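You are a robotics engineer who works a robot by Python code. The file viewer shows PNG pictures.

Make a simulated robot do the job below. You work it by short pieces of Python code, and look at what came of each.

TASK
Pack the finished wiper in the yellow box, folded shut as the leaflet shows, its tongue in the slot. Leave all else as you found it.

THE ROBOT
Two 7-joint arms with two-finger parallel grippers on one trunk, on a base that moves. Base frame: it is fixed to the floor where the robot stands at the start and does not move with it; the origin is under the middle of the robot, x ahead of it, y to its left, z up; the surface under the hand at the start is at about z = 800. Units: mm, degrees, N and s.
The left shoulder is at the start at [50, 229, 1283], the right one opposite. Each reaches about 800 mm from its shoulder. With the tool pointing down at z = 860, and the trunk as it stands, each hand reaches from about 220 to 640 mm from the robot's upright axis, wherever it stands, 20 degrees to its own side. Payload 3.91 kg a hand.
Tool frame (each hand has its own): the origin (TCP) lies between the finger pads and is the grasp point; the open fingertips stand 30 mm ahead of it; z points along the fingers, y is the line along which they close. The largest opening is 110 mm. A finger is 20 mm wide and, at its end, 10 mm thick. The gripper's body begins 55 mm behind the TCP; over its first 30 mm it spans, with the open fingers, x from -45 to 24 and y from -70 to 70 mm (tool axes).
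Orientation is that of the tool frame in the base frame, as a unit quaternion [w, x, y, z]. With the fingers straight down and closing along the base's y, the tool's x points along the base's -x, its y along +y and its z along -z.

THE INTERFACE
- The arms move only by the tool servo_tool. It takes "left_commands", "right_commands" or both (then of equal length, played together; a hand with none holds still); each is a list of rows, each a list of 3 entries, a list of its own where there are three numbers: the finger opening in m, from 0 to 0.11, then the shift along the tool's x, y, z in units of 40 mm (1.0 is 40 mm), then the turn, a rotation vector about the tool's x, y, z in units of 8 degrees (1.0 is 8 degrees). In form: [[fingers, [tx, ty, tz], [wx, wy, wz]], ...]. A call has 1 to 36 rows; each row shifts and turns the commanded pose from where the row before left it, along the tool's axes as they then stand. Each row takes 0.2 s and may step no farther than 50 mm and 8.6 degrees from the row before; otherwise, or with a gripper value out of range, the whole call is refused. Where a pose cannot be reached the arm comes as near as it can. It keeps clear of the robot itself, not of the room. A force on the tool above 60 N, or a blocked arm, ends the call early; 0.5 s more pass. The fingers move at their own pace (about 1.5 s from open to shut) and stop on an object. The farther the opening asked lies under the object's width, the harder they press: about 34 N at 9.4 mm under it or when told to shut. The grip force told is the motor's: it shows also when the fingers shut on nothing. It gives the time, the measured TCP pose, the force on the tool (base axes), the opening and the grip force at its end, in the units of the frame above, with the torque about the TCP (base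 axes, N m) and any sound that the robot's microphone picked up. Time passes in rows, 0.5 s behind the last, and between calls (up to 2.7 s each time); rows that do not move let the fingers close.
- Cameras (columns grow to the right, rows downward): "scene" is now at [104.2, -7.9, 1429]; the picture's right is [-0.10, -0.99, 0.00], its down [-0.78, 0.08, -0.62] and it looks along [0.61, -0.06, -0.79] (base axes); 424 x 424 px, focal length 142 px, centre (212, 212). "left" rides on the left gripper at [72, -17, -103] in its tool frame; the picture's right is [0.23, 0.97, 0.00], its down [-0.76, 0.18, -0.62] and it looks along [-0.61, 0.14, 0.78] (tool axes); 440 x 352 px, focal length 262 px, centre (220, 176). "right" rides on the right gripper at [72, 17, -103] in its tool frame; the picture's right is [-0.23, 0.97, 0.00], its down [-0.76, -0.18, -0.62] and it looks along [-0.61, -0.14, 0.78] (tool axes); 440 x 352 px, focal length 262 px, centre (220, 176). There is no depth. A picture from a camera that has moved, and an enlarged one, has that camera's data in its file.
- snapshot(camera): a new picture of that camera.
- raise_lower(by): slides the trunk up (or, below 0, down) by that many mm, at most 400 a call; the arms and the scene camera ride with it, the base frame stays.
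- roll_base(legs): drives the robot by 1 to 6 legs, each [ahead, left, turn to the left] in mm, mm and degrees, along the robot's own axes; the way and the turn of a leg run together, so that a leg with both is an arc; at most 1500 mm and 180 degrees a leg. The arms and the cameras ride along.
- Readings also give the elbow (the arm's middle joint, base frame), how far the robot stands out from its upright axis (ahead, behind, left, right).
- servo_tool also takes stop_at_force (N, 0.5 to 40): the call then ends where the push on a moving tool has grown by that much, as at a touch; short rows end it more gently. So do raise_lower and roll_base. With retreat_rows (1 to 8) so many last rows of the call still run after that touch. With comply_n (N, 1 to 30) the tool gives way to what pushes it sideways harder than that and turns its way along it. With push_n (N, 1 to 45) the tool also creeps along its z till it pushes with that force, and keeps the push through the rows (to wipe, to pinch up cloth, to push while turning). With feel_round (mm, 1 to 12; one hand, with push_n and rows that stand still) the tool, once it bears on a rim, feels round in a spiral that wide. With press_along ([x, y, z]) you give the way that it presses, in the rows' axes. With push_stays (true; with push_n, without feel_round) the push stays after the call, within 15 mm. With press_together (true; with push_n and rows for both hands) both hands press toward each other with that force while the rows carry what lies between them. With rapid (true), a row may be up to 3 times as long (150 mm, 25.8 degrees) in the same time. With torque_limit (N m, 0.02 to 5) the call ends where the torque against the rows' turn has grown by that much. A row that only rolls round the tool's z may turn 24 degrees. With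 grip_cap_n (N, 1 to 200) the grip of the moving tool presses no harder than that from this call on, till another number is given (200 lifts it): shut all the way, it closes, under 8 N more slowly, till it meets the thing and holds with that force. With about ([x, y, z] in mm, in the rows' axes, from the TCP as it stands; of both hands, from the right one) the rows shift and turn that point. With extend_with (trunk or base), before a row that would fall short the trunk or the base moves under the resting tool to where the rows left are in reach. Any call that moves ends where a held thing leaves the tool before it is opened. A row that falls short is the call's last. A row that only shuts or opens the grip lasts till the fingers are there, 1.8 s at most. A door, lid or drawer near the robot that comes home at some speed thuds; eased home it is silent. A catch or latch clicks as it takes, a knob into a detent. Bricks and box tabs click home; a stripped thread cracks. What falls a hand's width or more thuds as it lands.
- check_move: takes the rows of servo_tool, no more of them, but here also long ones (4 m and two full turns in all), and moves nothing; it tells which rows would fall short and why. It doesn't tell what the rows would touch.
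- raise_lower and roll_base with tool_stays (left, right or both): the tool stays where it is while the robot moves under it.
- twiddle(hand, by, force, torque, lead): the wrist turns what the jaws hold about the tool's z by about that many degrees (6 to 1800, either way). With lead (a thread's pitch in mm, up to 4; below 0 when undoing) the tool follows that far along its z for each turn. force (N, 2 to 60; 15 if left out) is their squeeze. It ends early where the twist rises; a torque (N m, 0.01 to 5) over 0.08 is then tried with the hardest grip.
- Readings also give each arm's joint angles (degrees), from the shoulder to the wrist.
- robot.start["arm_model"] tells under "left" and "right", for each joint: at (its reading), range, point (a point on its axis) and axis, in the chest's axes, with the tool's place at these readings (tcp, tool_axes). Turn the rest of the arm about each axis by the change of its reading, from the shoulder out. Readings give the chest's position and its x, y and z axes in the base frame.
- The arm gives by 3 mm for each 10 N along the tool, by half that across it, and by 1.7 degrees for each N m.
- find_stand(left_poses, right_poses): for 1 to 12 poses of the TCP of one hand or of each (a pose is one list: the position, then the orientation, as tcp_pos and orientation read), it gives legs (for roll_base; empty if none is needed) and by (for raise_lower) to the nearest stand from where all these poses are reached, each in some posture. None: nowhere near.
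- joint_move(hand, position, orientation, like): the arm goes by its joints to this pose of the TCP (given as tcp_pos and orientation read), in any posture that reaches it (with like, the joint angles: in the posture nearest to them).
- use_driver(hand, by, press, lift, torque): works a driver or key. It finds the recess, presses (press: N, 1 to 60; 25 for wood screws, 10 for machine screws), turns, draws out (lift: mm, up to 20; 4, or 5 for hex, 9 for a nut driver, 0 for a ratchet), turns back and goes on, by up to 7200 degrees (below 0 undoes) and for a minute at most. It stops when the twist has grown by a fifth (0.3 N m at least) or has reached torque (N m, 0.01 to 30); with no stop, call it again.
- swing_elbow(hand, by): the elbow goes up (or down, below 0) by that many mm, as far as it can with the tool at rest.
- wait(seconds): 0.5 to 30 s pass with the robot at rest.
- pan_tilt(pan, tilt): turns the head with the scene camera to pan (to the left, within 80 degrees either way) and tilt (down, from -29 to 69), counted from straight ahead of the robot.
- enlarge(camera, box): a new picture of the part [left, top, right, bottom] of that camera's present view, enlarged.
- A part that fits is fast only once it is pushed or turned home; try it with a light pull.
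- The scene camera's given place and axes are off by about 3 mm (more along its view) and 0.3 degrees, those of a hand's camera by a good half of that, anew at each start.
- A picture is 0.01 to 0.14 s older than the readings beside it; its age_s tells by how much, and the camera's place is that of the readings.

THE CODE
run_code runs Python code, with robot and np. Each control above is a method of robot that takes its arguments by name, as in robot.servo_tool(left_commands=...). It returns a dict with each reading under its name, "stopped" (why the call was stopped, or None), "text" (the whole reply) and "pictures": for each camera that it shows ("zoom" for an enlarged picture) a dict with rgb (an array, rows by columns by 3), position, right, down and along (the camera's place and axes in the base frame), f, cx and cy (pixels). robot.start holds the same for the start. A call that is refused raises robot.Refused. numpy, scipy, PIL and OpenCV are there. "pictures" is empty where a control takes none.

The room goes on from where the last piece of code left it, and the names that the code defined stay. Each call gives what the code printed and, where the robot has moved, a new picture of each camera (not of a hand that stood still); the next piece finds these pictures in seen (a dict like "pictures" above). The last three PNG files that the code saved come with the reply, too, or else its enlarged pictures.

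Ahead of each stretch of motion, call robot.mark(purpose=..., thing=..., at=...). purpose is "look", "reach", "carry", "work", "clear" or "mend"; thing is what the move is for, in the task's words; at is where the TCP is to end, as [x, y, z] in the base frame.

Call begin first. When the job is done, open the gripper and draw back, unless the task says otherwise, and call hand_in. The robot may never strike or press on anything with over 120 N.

Request:
begin()

```text
The code runs in /workdir/runs/start0.
time_s: 0.0
left_tcp_pos: [372.5, 240.9, 1001.3]
left_orientation: [0.0, 0.001, 1.0, -0.001]
left_ft_force: [0.0, -0.9, 0.5]
left_moment: [0.01, -0.04, 0.03]
left_width: 110.0
left_grasp_force: 0.1
left_joint angles: [49.2, 57.6, -60.6, 120.9, 69.1, -95.0, 56.9]
left_elbow: [192.2, 480.3, 1171.8]
right_tcp_pos: [548.1, -182.4, 1001.5]
right_orientation: [0.0, -0.001, 1.0, 0.0]
right_ft_force: [0.3, 0.4, -0.1]
right_moment: [0.01, -0.04, 0.0]
right_width: 109.9
right_grasp_force: 0.1
right_joint angles: [46.5, 10.7, -24.2, 74.6, 27.0, -114.1, 21.8]
right_elbow: [286.0, -278.8, 1087.1]
trunk travel left (down, up): [-503.0, 0.0]
robot x, y, heading: [-1.2, -1.7, -0.0]
stands out: [594.0, 295.0, 551.0, 343.0]
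chest position: [0.1, 0.3, 1282.5]
chest axes: [[1.0, 0.0, 0.0], [0.0, 1.0, 0.0], [0.0, 0.0, 1.0]]
head pan, tilt: [-6.0, 51.8]
at 0 s; pictures: scene, right, left
```

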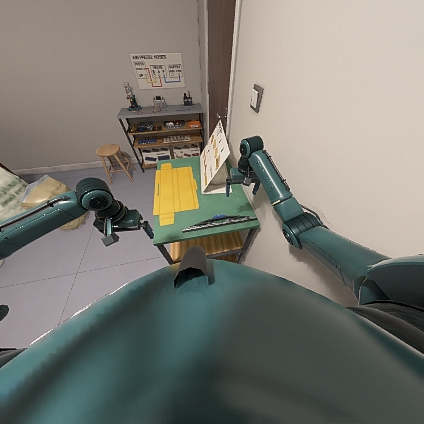

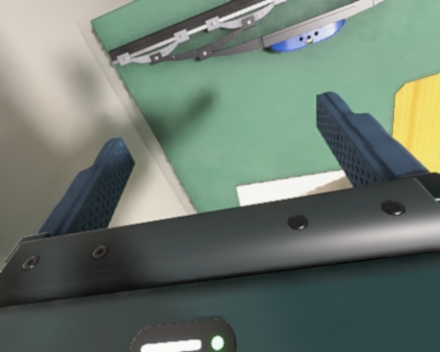

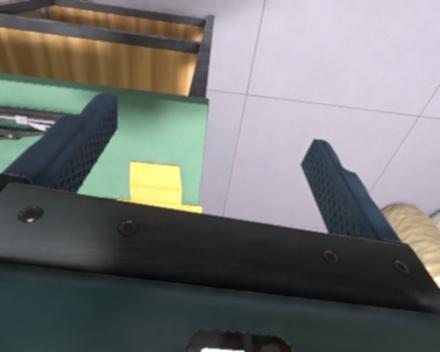

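```python
r=robot.enlarge(camera="scene",box=[140,110,270,250])
print(r['text'])
print(robot.start.keys())
print(robot.start['arm_model'])
from PIL import Image
def sv(p,name,s=1):
    im=Image.fromarray(p['rgb'])
    if s!=1: im=im.resize((int(im.width*s),int(im.height*s)),Image.LANCZOS)
    im.save(name)
p=r['pictures']['zoom']; print({k:v for k,v in p.items() if k!='rgb'},p['rgb'].shape)
r=robot.enlarge(camera="scene",box=[180,115,250,200])
r=robot.enlarge(camera="scene",box=[145,155,215,235])
```

```text
3.03 times; it has an f, cx and cy of its own
dict_keys(['stopped', 'text', 'time_s', 'left_tcp_pos', 'left_orientation', 'left_ft_force', 'left_moment', 'left_width', 'left_grasp_force', 'left_joint angles', 'left_elbow', 'right_tcp_pos', 'right_orientation', 'right_ft_force', 'right_moment', 'right_width', 'right_grasp_force', 'right_joint angles', 'right_elbow', 'trunk travel left (down, up)', 'robot x, y, heading', 'stands out', 'chest position', 'chest axes', 'head pan, tilt', 'pictures', 'arm_model'])
{'left': {'at': [49.25, 57.59, -60.55, 120.92, 69.11, -95.02, 56.9], 'range': [[-66.0, 170.0], [-23.0, 147.0], [-147.0, 147.0], [2.0, 144.0], [-164.0, 164.0], [-115.0, 115.0], [-172.0, 172.0]], 'point': [[50.0, 164.6, 0.0], [50.0, 229.0, 0.0], [87.8, 307.5, -32.5], [193.4, 481.4, -110.6], [261.7, 411.0, -109.3], [372.7, 240.8, -91.5], [372.7, 240.8, -146.5]], 'axis': [[0.0, -1.0, 0.0], [0.6528, 0.0, 0.7575], [-0.406, -0.8443, 0.3499], [-0.2541, -0.2635, -0.9306], [-0.5445, 0.8342, -0.0875], [-0.8374, -0.5466, 0.0002], [0.0002, 0.0001, 1.0]], 'slides': [False, False, False, False, False, False, False], 'tcp': [372.7, 240.8, -281.5], 'tool_axes': [[-1.0, -0.0005, 0.0002], [-0.0005, 1.0, -0.0001], [-0.0002, -0.0001, -1.0]]}, 'right': {'at': [46.53, 10.74, -24.24, 74.58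, 27.02, -114.06, 21.83], 'range': [[-66.0, 170.0], [-23.0, 147.0], [-147.0, 147.0], [2.0, 144.0], [-164.0, 164.0], [-115.0, 115.0], [-172.0, 172.0]], 'point': [[50.0, -164.6, 0.0], [50.0, -229.0, 0.0], [116.3, -246.3, -62.9], [284.7, -278.7, -197.4], [376.2, -251.9, -174.5], [549.2, -182.6, -91.4], [549.1, -182.6, -146.4]], 'axis': [[0.0, -1.0, 0.0], [-0.688, 0.0, -0.7257], [0.713, -0.1863, -0.676], [0.1592, -0.8959, 0.4149], [0.8479, 0.3393, 0.4074], [0.3716, -0.9284, -0.0001], [-0.0004, -0.0001, -1.0]], 'slides': [False, False, False, False, False, False, False], 'tcp': [549.1, -182.6, -281.4], 'tool_axes': [[-1.0, 0.0003, 0.0004], [0.0003, 1.0, -0.0001], [-0.0004, -0.0001, -1.0]]}}
{'position': array([ 104.2,   -7.9, 1429. ]), 'right': array([-0.104 , -0.9946,  0.    ]), 'down': array([-0.7821,  0.0818, -0.6177]), 'along': array([ 0.6144, -0.0642, -0.7864]), 'f': 430.9, 'cx': 233.2, 'cy': 308.9, 'age_s': 0.038} (424, 424, 3)
at 0 s; pictures: 002_zoom.png, 003_zoom.png, 004_zoom.png
```

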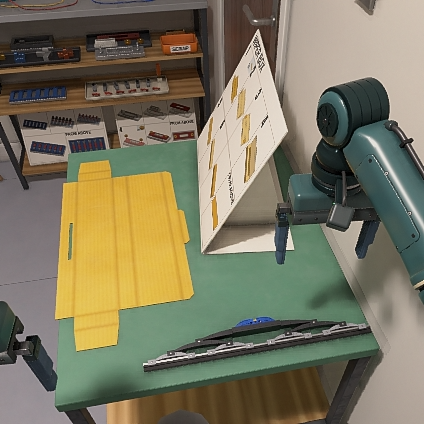

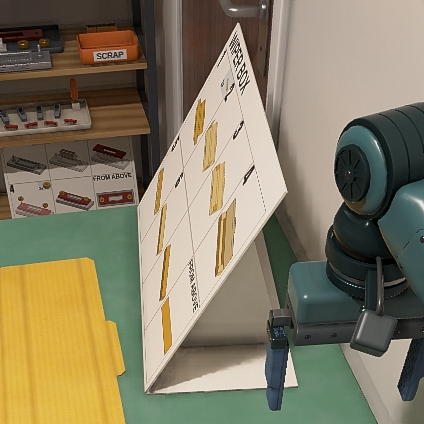

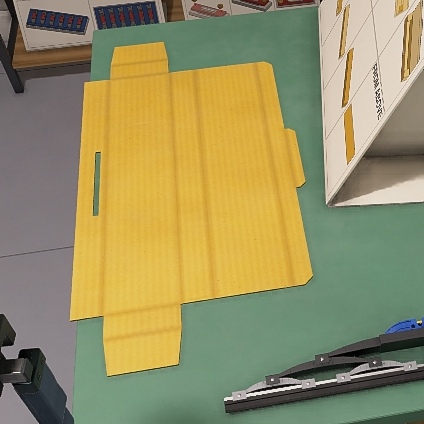

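```python
import cv2, pickle
from scipy.spatial.transform import Rotation as Rot
def ray(p,u,v):
    d=p['along']+p['right']*(u-p['cx'])/p['f']+p['down']*(v-p['cy'])/p['f']
    return d/np.linalg.norm(d)
def bp(p,u,v,z=800):
    d=ray(p,u,v); t=(z-p['position'][2])/d[2]; return p['position']+t*d
def proj(p,X):
    X=np.asarray(X,float); d=X-p['position']
    a=d@p['along']; return np.stack([p['cx']+p['f']*(d@p['right'])/a,p['cy']+p['f']*(d@p['down'])/a],-1)
def ortho(p,x0,x1,y0,y1,z=800,s=1.0):
    # picture from above: up=+x, left=+y
    xs=x1-np.arange(int((x1-x0)*s))/s; ys=y1-np.arange(int((y1-y0)*s))/s
    X,Y=np.meshgrid(xs,ys,indexing='ij'); P=np.stack([X,Y,np.full_like(X,z)],-1)
    uv=proj(p,P).astype(np.float32)
    return cv2.remap(p['rgb'],uv[...,0]-0.5,uv[...,1]-0.5,cv2.INTER_CUBIC)
def zoom(cam,box):
    return robot.enlarge(camera=cam,box=list(box))['pictures']['zoom']
z0=zoom('scene',[140,110,270,250])
zs=[zoom('scene',b) for b in ([145,155,215,225],[145,190,215,260],[195,185,265,255],[190,115,260,195])]
for q in [(56,405),(380,350),(70,140),(143,368),(370,328),(63,183),(56,318),(192,297),(170,172),(76,351),(118,343),(78,162),(110,160),(201,253),(294,250)]:
    print(q,bp(z0,*q).round(0))
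Image.fromarray(ortho(z0,300,1250,-300,400,800,1.2)).save('o.png')
z=zoom('scene',[196,116,236,196]); sv(z,'l.png',2.5)
z=zoom('scene',[180,195,262,245]); sv(z,'w.png',2.5)
```

```text
(56, 405) [433. 239. 800.]
(380, 350) [ 480. -302.  800.]
(70, 140) [1214.  316.  800.]
(143, 368) [486. 104. 800.]
(370, 328) [ 527. -299.  800.]
(63, 183) [1022.  308.  800.]
(56, 318) [608. 265. 800.]
(192, 297) [632.  16. 800.]
(170, 172) [1040.   51.  800.]
(76, 351) [532. 220. 800.]
(118, 343) [541. 149. 800.]
(78, 162) [1108.  283.  800.]
(110, 160) [1108.  203.  800.]
(201, 253) [749.  -8. 800.]
(294, 250) [ 737. -201.  800.]
at 0 s; pictures: o.png, l.png, w.png
```

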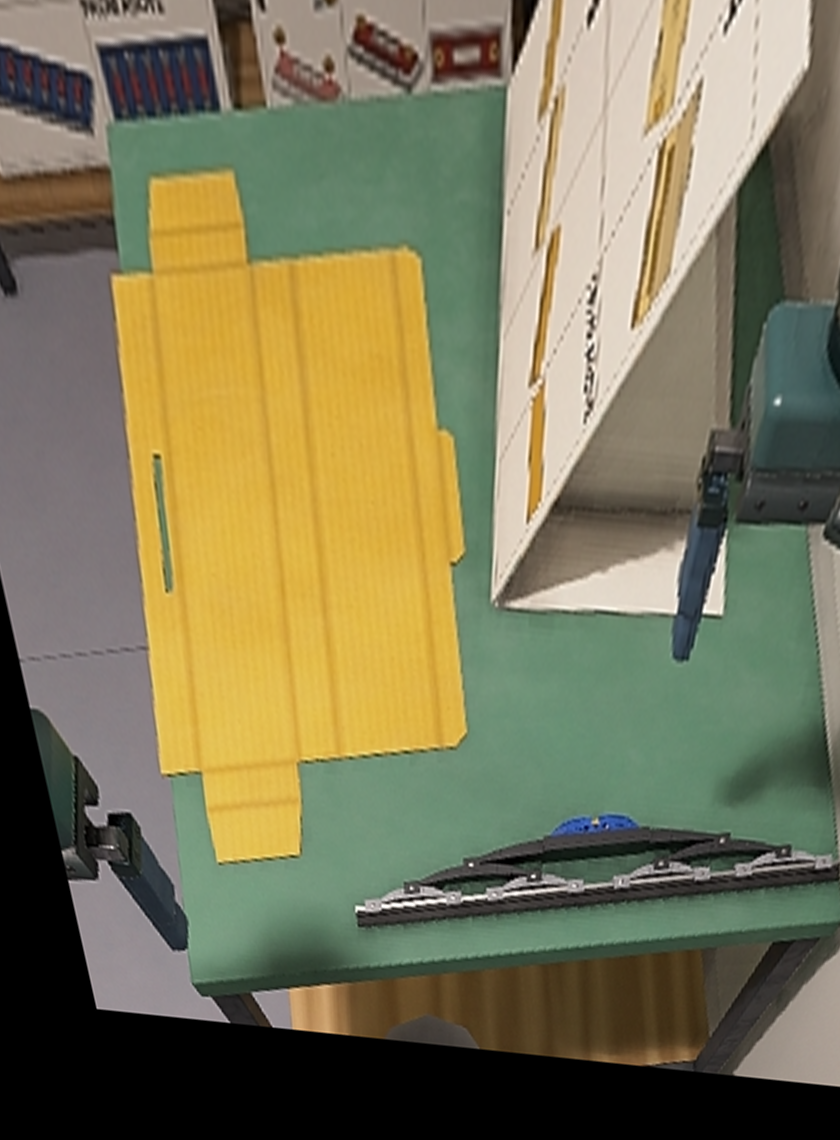

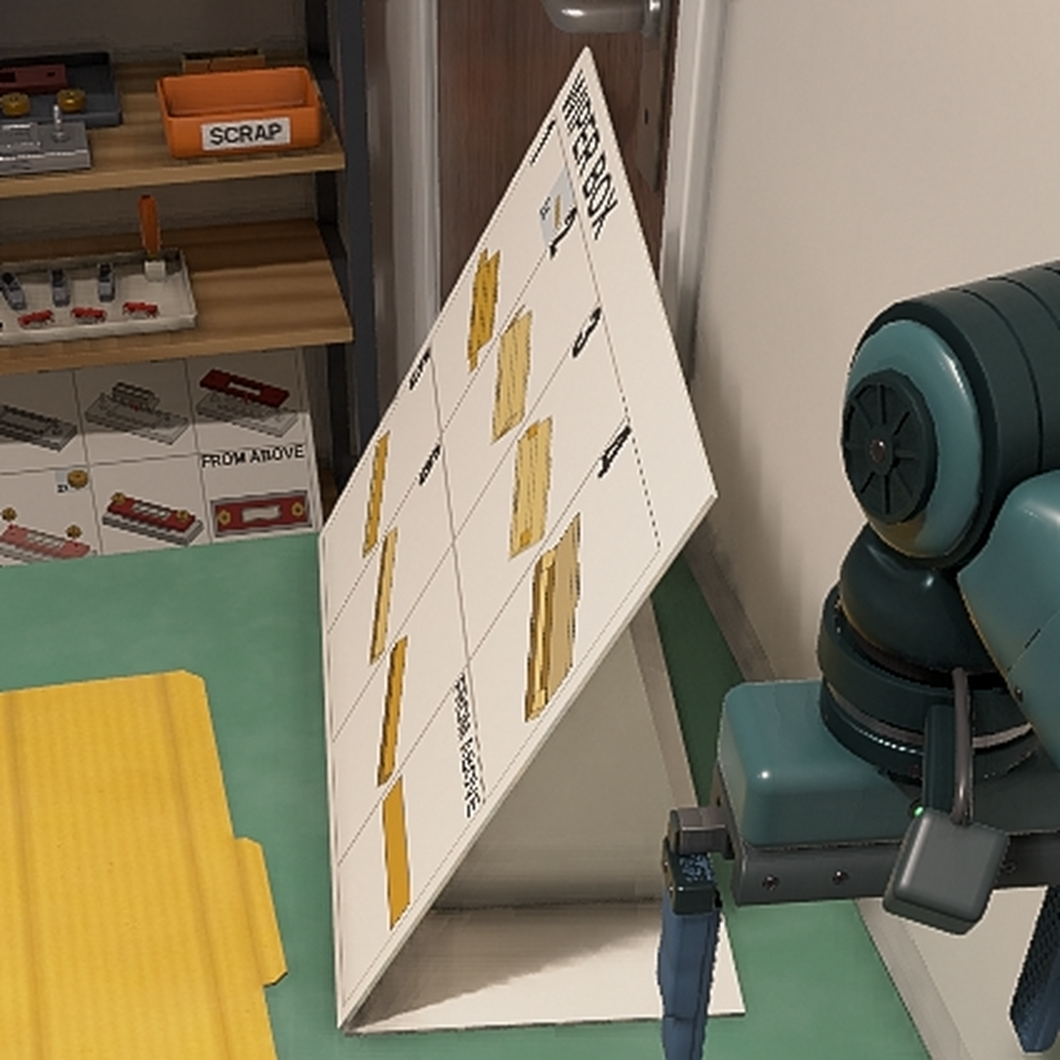

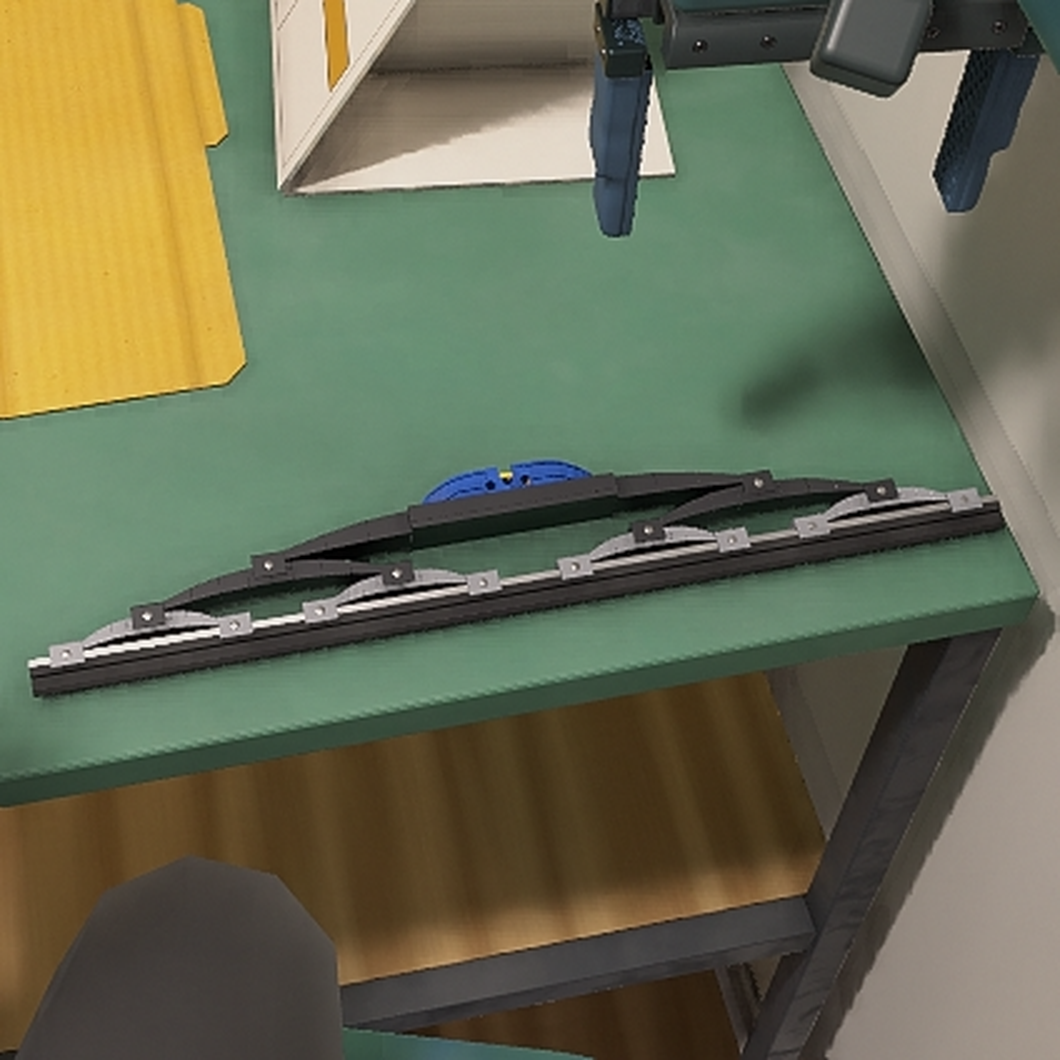

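```python
zl=zoom('scene',[196,116,236,196])
src=np.array([[586,47],[717,495],[342,1030],[319,535]],float)/2.5
dirs=np.array([ray(zl,*s) for s in src])
W,H=1600,1100
out=np.zeros((H,W,3),np.uint8)
# 6x zoom covers 70px
za=zoom('scene',[180,112,250,182]); zb=zoom('scene',[180,130,250,200])
for z,n in ((za,'a'),(zb,'b')):
    uv=proj(z,z['position']+dirs*1000).astype(np.float32)
    M=cv2.getPerspectiveTransform(uv-0.5,np.array([[0,0],[W,0],[W,H],[0,H]],np.float32))
    o=cv2.warpPerspective(z['rgb'],M,(W,H),flags=cv2.INTER_LANCZOS4)
    Image.fromarray(o).save('leaf_%s.png'%n)
```

```text
at 0 s; pictures: leaf_a.png, leaf_b.png
```

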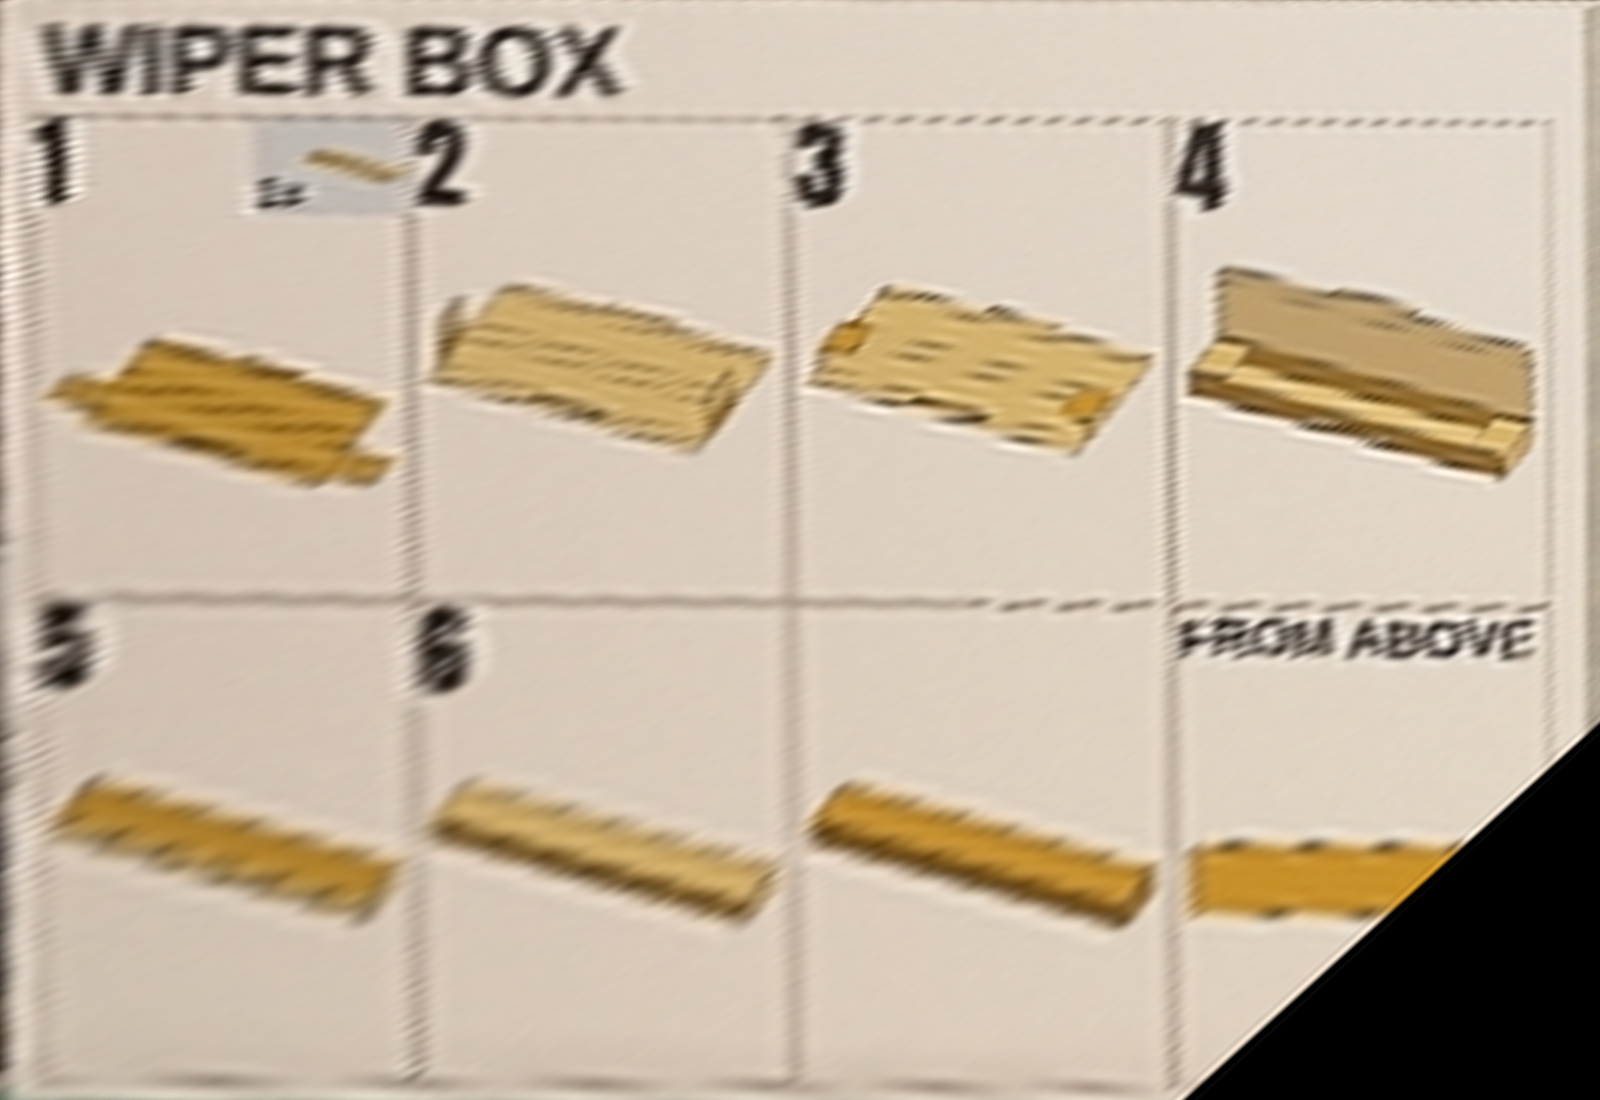

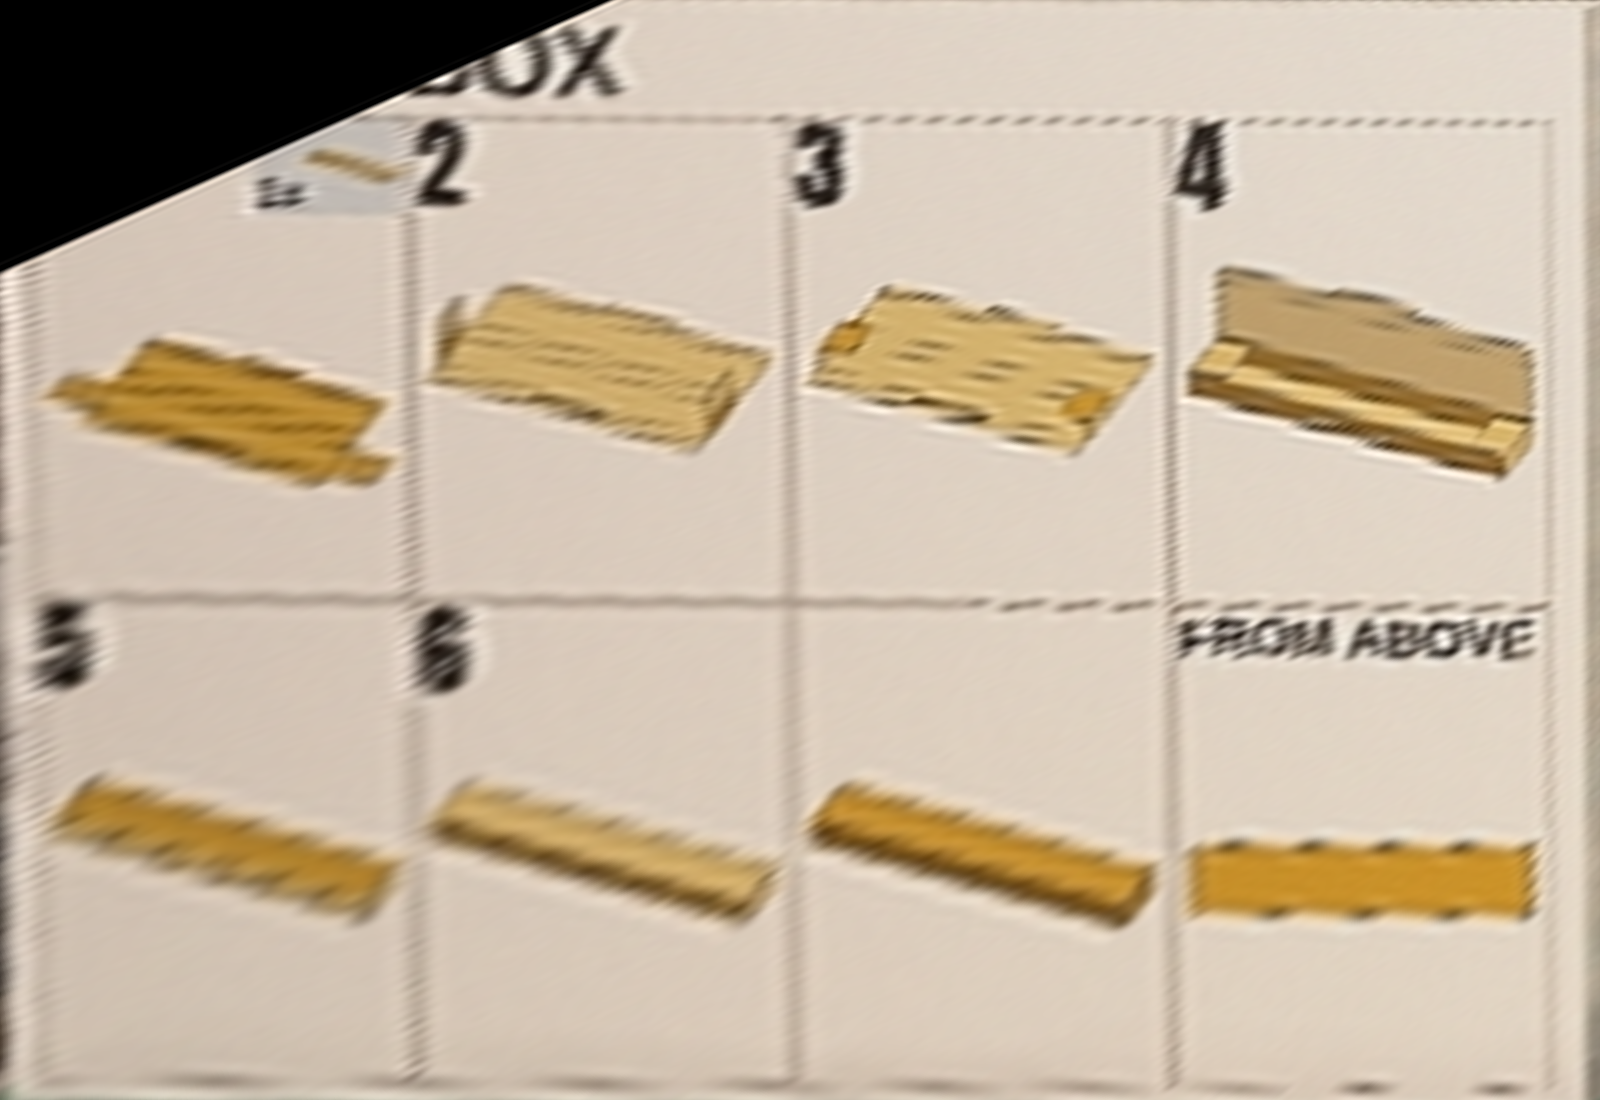

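```python
z=zoom('left',[100,140,220,236]); sv(z,'a.png',2.2)
zz=z
z=zoom('scene',[145,158,215,228]); sv(z,'b.png',2.8)
z=zoom('scene',[0,90,220,310]); sv(z,'c.png',2.4)
ps=robot.start['pictures']['scene']
for q in [(105,183),(133,180),(85,215),(72,230),(140,172),(200,160),(0,176),(110,163)]:
    print(q,bp(ps,*q,z=0).round(0))
```

```text
(105, 183) [1947. 1435.    0.]
(133, 180) [1976. 1028.    0.]
(85, 215) [1339. 1467.    0.]
(72, 230) [1125. 1521.    0.]
(140, 172) [2172.  962.    0.]
(200, 160) [2421.  -34.    0.]
(0, 176) [2298. 3160.    0.]
(110, 163) [2491. 1538.    0.]
at 0 s; pictures: a.png, b.png, c.png
```

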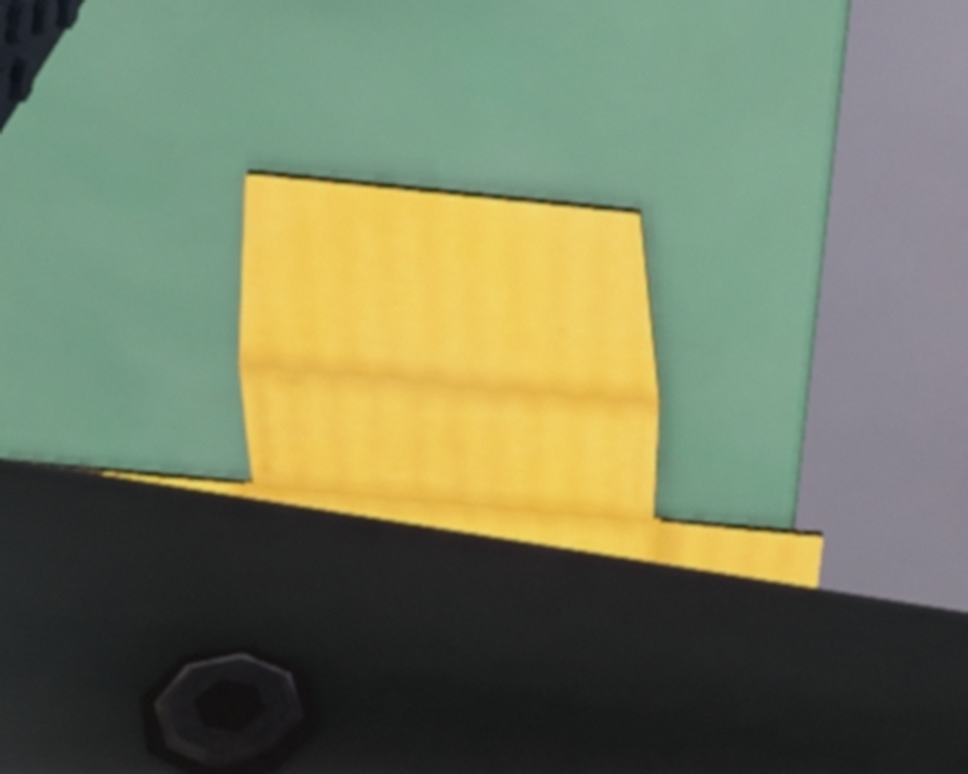

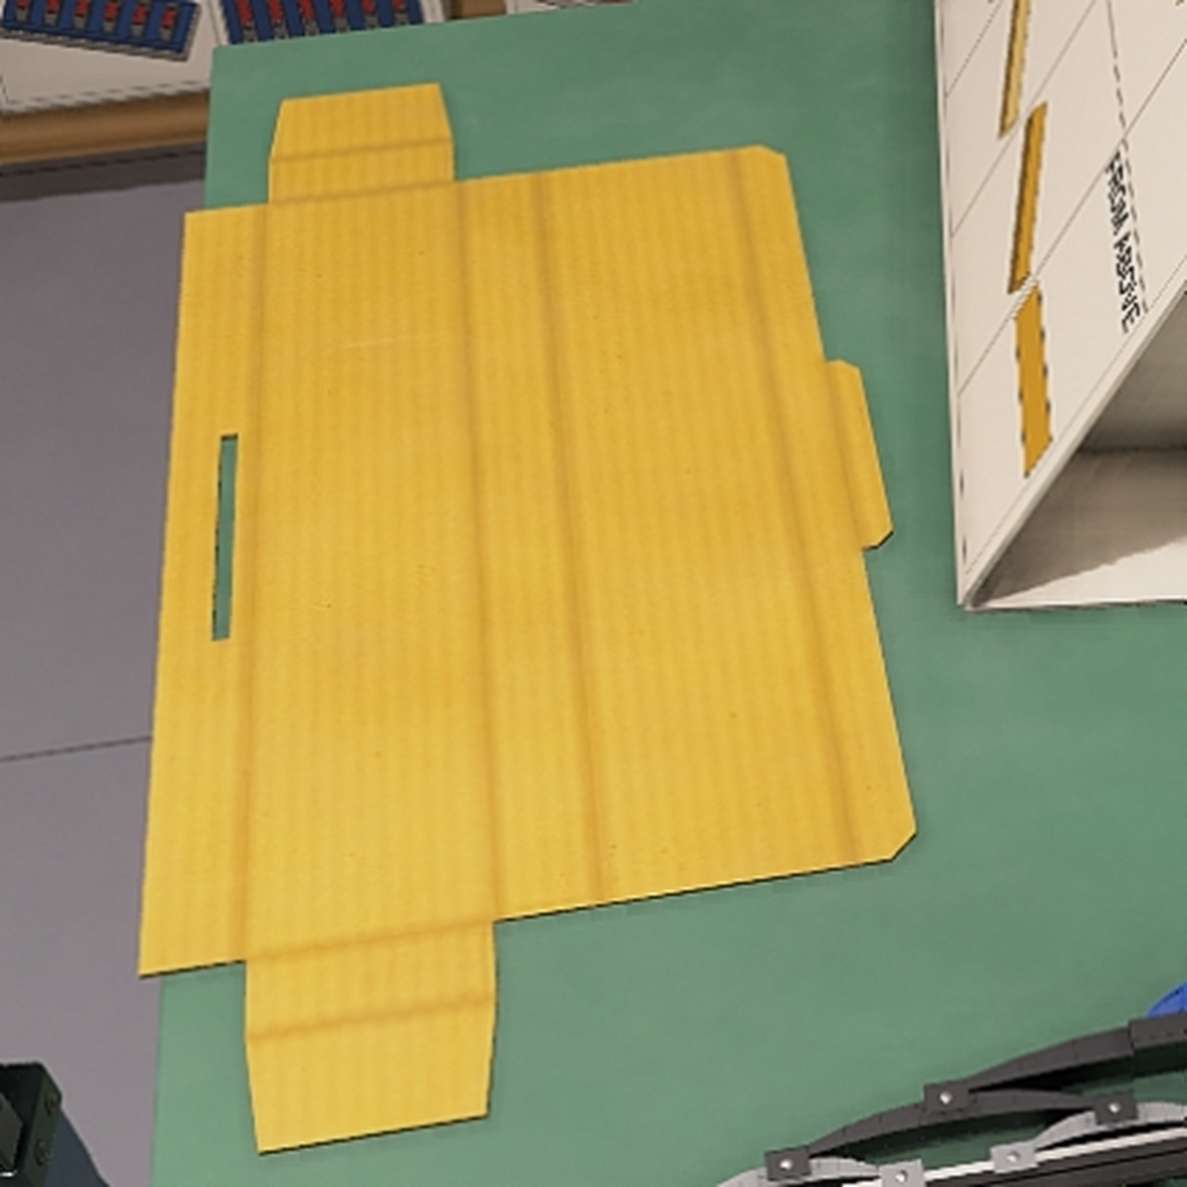

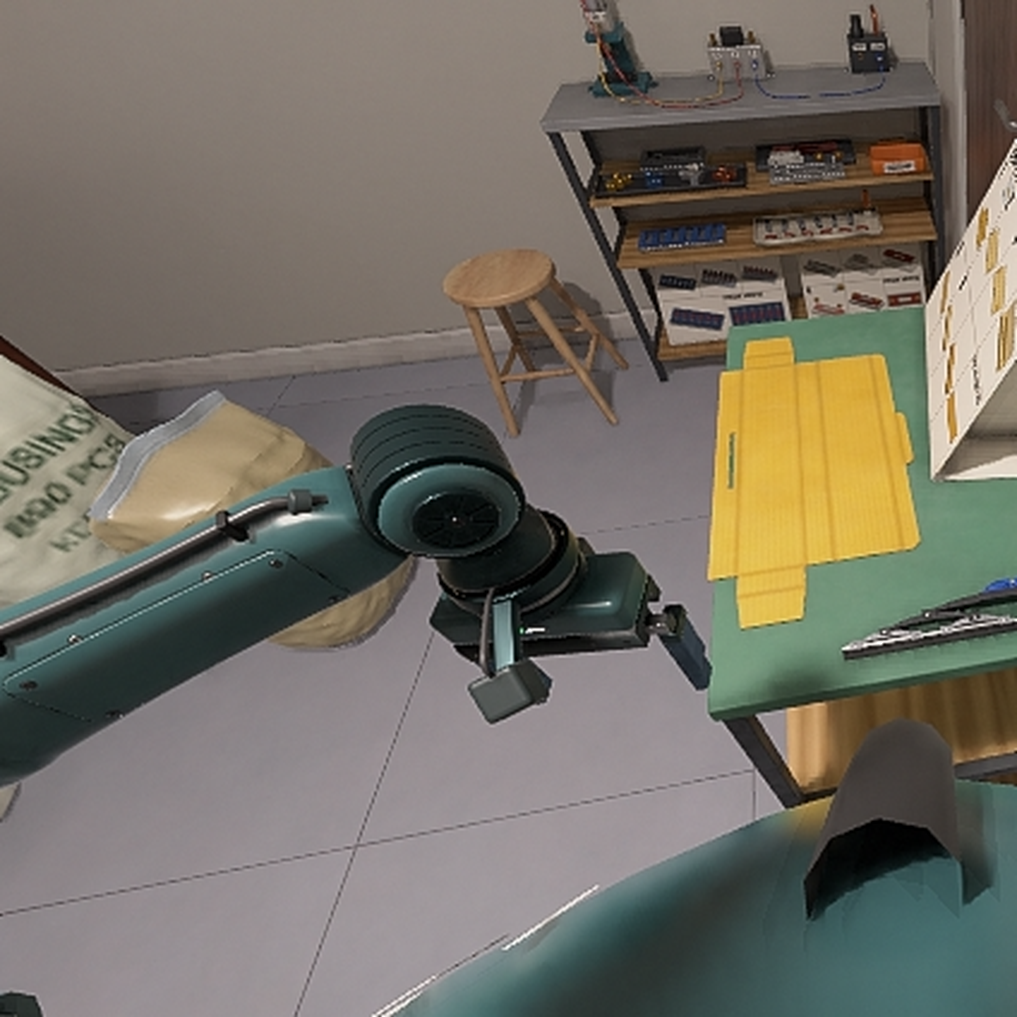

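```python
def tri(obs):
    A=np.zeros((3,3)); b=np.zeros(3)
    for p,u,v in obs:
        d=ray(p,u,v); M=np.eye(3)-np.outer(d,d); A+=M; b+=M@p['position']
    X=np.linalg.solve(A,b)
    res=[np.linalg.norm(np.cross(X-p['position'],ray(p,u,v))) for p,u,v in obs]
    return X,np.round(res,1)
zb=zoom('scene',[145,158,215,228]); za=zoom('left',[100,140,220,236])
pairs=[((640,212),(260,1151)),((247,174),(487,1114)),((659,402),(245,1040)),((239,368),(497,993)),((656,518),(246,961)),((251,481),(495,921)),((822,535),(140,974))]
for a,b in pairs:
    X,r=tri([(za,a[0]/2.2,a[1]/2.2),(zb,b[0]/2.8,b[1]/2.8)]); print(X.round(1),r, bp(za,a[0]/2.2,a[1]/2.2).round(1), bp(zb,b[0]/2.8,b[1]/2.8).round(1))
print()
pts={'Fnear':(140,974),'Ffar':(186,213),'BFnear':(246,961),'BFfar':(268,205),'BKnear':(495,921),'BKfar':(456,182),'KLnear':(606,903),'KLfar':(540,172),'LPnear':(856,865),'LPfar':(730,150),'Pn1':(893,859),'Pn2':(916,832),'Pf1':(759,146),'Pf2':(785,157),'Tn0':(863,548),'Tn1':(878,546),'Tn2':(893,531),'Tf0':(826,362),'Tf1':(843,360),'Tf2':(858,368),'S1':(213,640),'S2':(230,638),'S3':(238,434),'S4':(222,435),'Dfar1':(283,100),'Dfar2':(439,84),'Efar1':(271,160),'Efar2':(452,144),'Dn1':(260,1151),'Dn2':(487,1114),'En1':(245,1040),'En2':(497,993),'tabfar':(214,47),'tabedge':(162,980)}
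P={k:bp(zb,v[0]/2.8,v[1]/2.8,801) for k,v in pts.items()}
eu=P['BFfar']-P['BFnear']; eu/=np.linalg.norm(eu); ev=np.array([eu[1],-eu[0],0]); O=(P['BFfar']+P['BFnear'])/2
print(O,eu,np.degrees(np.arctan2(eu[1],eu[0])))
for k,X in P.items(): print(k,X.round(1),round((X-O)@eu,1),round((X-O)@ev,1))
```

```text
[530.2 217.4 804.9] [1.1 1.1] [535.3 217.5 800. ] [532.1 218.7 800. ]
[537.7 149.5 804. ] [1.5 1.5] [542.8 148.5 800. ] [538.6 150.  800. ]
[571.5 226.6 807.1] [1.5 1.5] [579.9 227.1 800. ] [575.1 228.4 800. ]
[583.4 149.  804.7] [1.2 1.2] [589.4 147.9 800. ] [585.6 149.7 800. ]
[603.5 230.3 806.3] [1.1 1.1] [611.3 230.9 800. ] [607.2 232.  800. ]
[613.6 151.6 804. ] [1.1 1.1] [619.3 150.8 800. ] [615.6 152.  800. ]
[601.  263.3 806.5] [0.7 0.7] [608.4 264.5 800. ] [605.4 265.6 800. ]

[813.66577185 251.91508678 801.        ] [0.99522748 0.09758209 0.        ] 5.599953112464092
Fnear [604.6 265.2 801. ] -206.7 -33.6
Ffar [1018.8  306.6  801. ] 209.5 -34.4
BFnear [606.4 231.6 801. ] -208.2 0.0
BFfar [1020.9  272.2  801. ] 208.2 0.0
BKnear [614.7 151.8 801. ] -207.7 80.2
BKfar [1029.2  192.9  801. ] 208.8 79.8
KLnear [618.6 115.6 801. ] -207.5 116.7
KLfar [1032.8  156.9  801. ] 208.8 116.0
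LPnear [626.3  32.4 801. ] -207.9 200.2
LPfar [1040.5   74.3  801. ] 208.5 198.9
Pn1 [627.6  19.9 801. ] -207.8 212.8
Pn2 [638.7  11.6 801. ] -197.5 222.1
Pf1 [1042.2   61.6  801. ] 208.9 211.7
Pf2 [1032.8   50.3  801. ] 198.4 222.0
Tn0 [780.5  24.7 801. ] -55.2 222.9
Tn1 [781.   19.1 801. ] -55.3 228.5
Tn2 [788.6  13.1 801. ] -48.2 235.2
Tf0 [890.7  35.9 801. ] 55.6 222.5
Tf1 [891.3  29.  801. ] 55.5 229.4
Tf2 [885.6  23.1 801. ] 49.3 234.7
S1 [756.6 261.5 801. ] -55.8 -15.1
S2 [757.  255.5 801. ] -56.0 -9.1
S3 [870.8 266.5 801. ] 58.2 -9.0
S4 [870.8 272.7 801. ] 58.9 -15.1
Dfar1 [1099.9  274.7  801. ] 287.1 5.3
Dfar2 [1105.3  205.7  801. ] 285.7 74.5
Efar1 [1054.   274.8  801. ] 241.4 0.7
Efar2 [1057.8  196.6  801. ] 237.6 78.9
Dn1 [531.4 218.3 801. ] -284.2 5.9
Dn2 [537.9 149.8 801. ] -284.4 74.8
En1 [574.4 228.  801. ] -240.5 0.4
En2 [584.8 149.4 801. ] -237.8 79.7
tabfar [1146.3  311.2  801. ] 336.8 -26.5
tabedge [601.4 257.7 801. ] -210.7 -26.5
at 0 s; pictures: 018_zoom.png, 019_zoom.png
```

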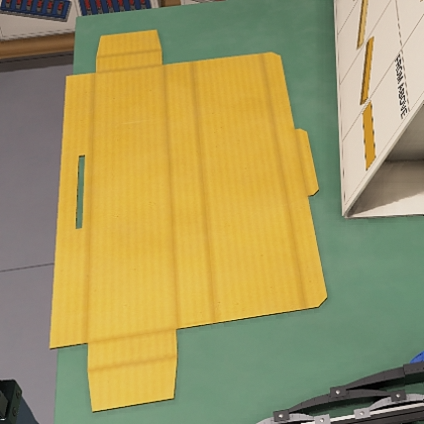

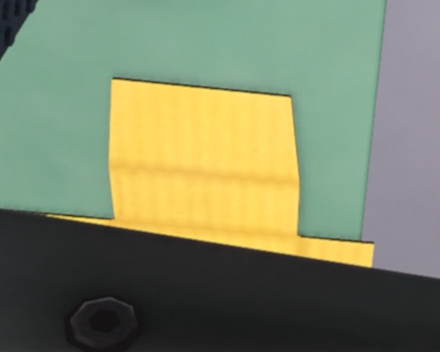

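```python
zr=zoom('right',[230,0,390,128]); sv(zr,'a.png',2.4)
zw=zoom('scene',[182,185,252,255]); sv(zw,'b.png',2.8)
zr2=zoom('right',[90,0,270,144]); sv(zr2,'c.png',2.4)
```

```text
at 0 s; pictures: a.png, b.png, c.png
```

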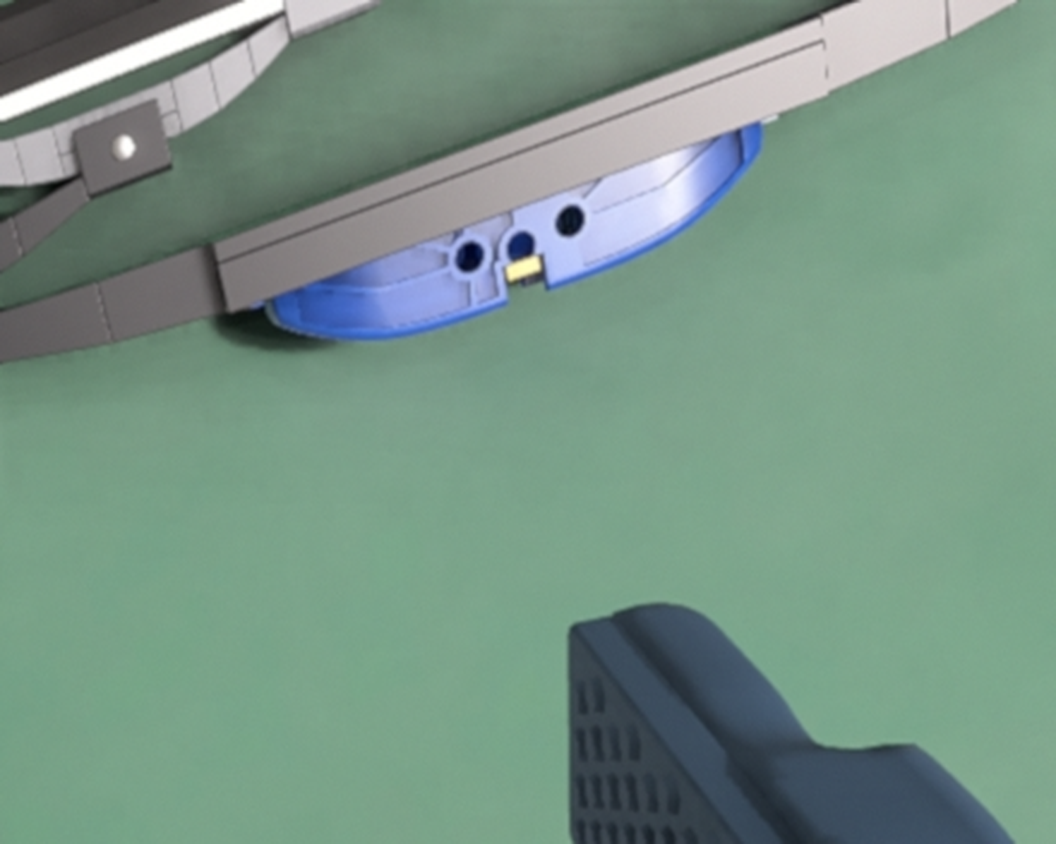

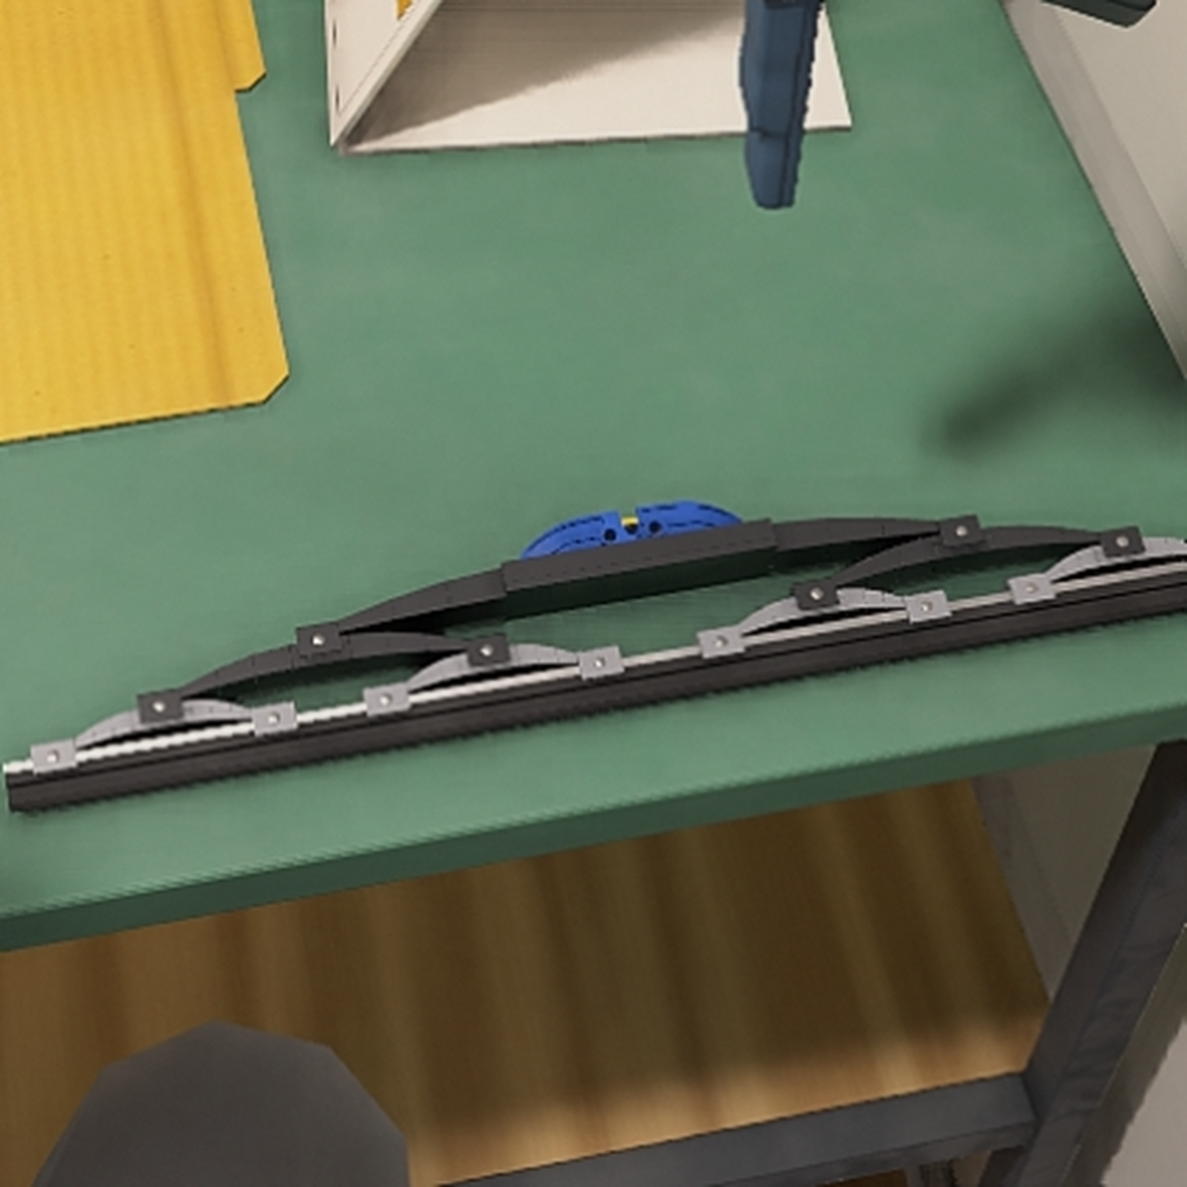

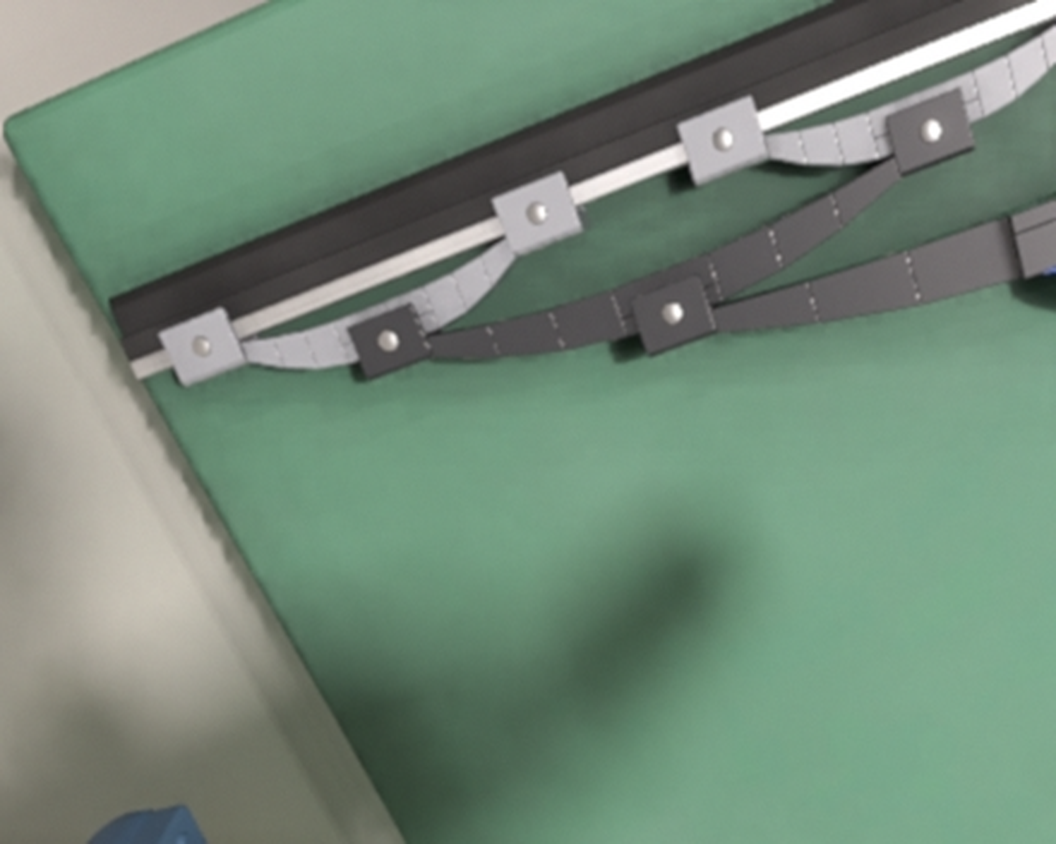

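```python
S=lambda u,v:(zw,u/2.8,v/2.8)
A=lambda u,v:(zr,u/2.4,v/2.4)
C=lambda u,v:(zr2,u/2.4,v/2.4)
for n,o in {'holeR':[A(469,257),S(609,535)],'holeR2':[A(469,257),S(654,527)],'holeL':[A(570,220),S(609,535)],'yellow':[A(523,268),S(630,522)],'riv1':[A(123,148),S(817,594)],'riv1c':[C(931,131),S(817,594)],'riv2':[C(672,313),S(962,531)],'riv3':[C(387,341),S(1121,541)],'riv4':[C(537,213),S(1032,588)],'riv5':[C(723,140),S(927,606)],'brR':[A(228,311),S(771,520)],'brL':[A(828,93),S(503,564)]}.items():
    X,r=tri(o); print(n,X.round(1),r)
X,r=tri([C(6,125),(z0,380,350)]); print('table corner',X,r)
X,r=tri([C(110,300),(z0,370,333)]); print('blade end',X,r)
print(bp(zw,10/2.8,812/2.8,806), bp(zw,4/2.8,763/2.8,812))
Image.fromarray(ortho(z0,430,620,-320,130,812,3)).save('a.png')
Image.fromarray(ortho(seen['right'] if 'right' in seen else robot.start['pictures']['right'],430,620,-320,130,812,3)).save('b.png')
```

```text
holeR [558.1 -91.7 798.5] [4.6 4.6]
holeR2 [ 550.  -100.2  817.4] [0.4 0.4]
holeL [548.2 -85.6 817.7] [0.5 0.5]
yellow [553.1 -92.7 817.4] [0.8 0.8]
riv1 [ 525.4 -148.2  808.7] [0.8 0.8]
riv1c [ 525.3 -148.1  808.8] [0.9 0.9]
riv2 [ 542.2 -197.6  812. ] [0.9 0.9]
riv3 [ 536.3 -249.3  806.9] [0.2 0.2]
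riv4 [ 522.8 -216.9  805. ] [0.7 0.7]
riv5 [ 519.2 -182.4  805.5] [0.7 0.7]
brR [ 548.7 -136.8  818.1] [0.9 0.9]
brL [539.4 -51.  819.8] [0.8 0.8]
table corner [ 490.64006127 -310.43727853  781.22267453] [0.3 0.3]
blade end [ 520.27964647 -299.34687124  794.00452486] [1. 1.]
[474.33200323 101.06874007 806.        ] [487.6065652  102.16480166 812.        ]
at 0 s; pictures: a.png, b.png
```

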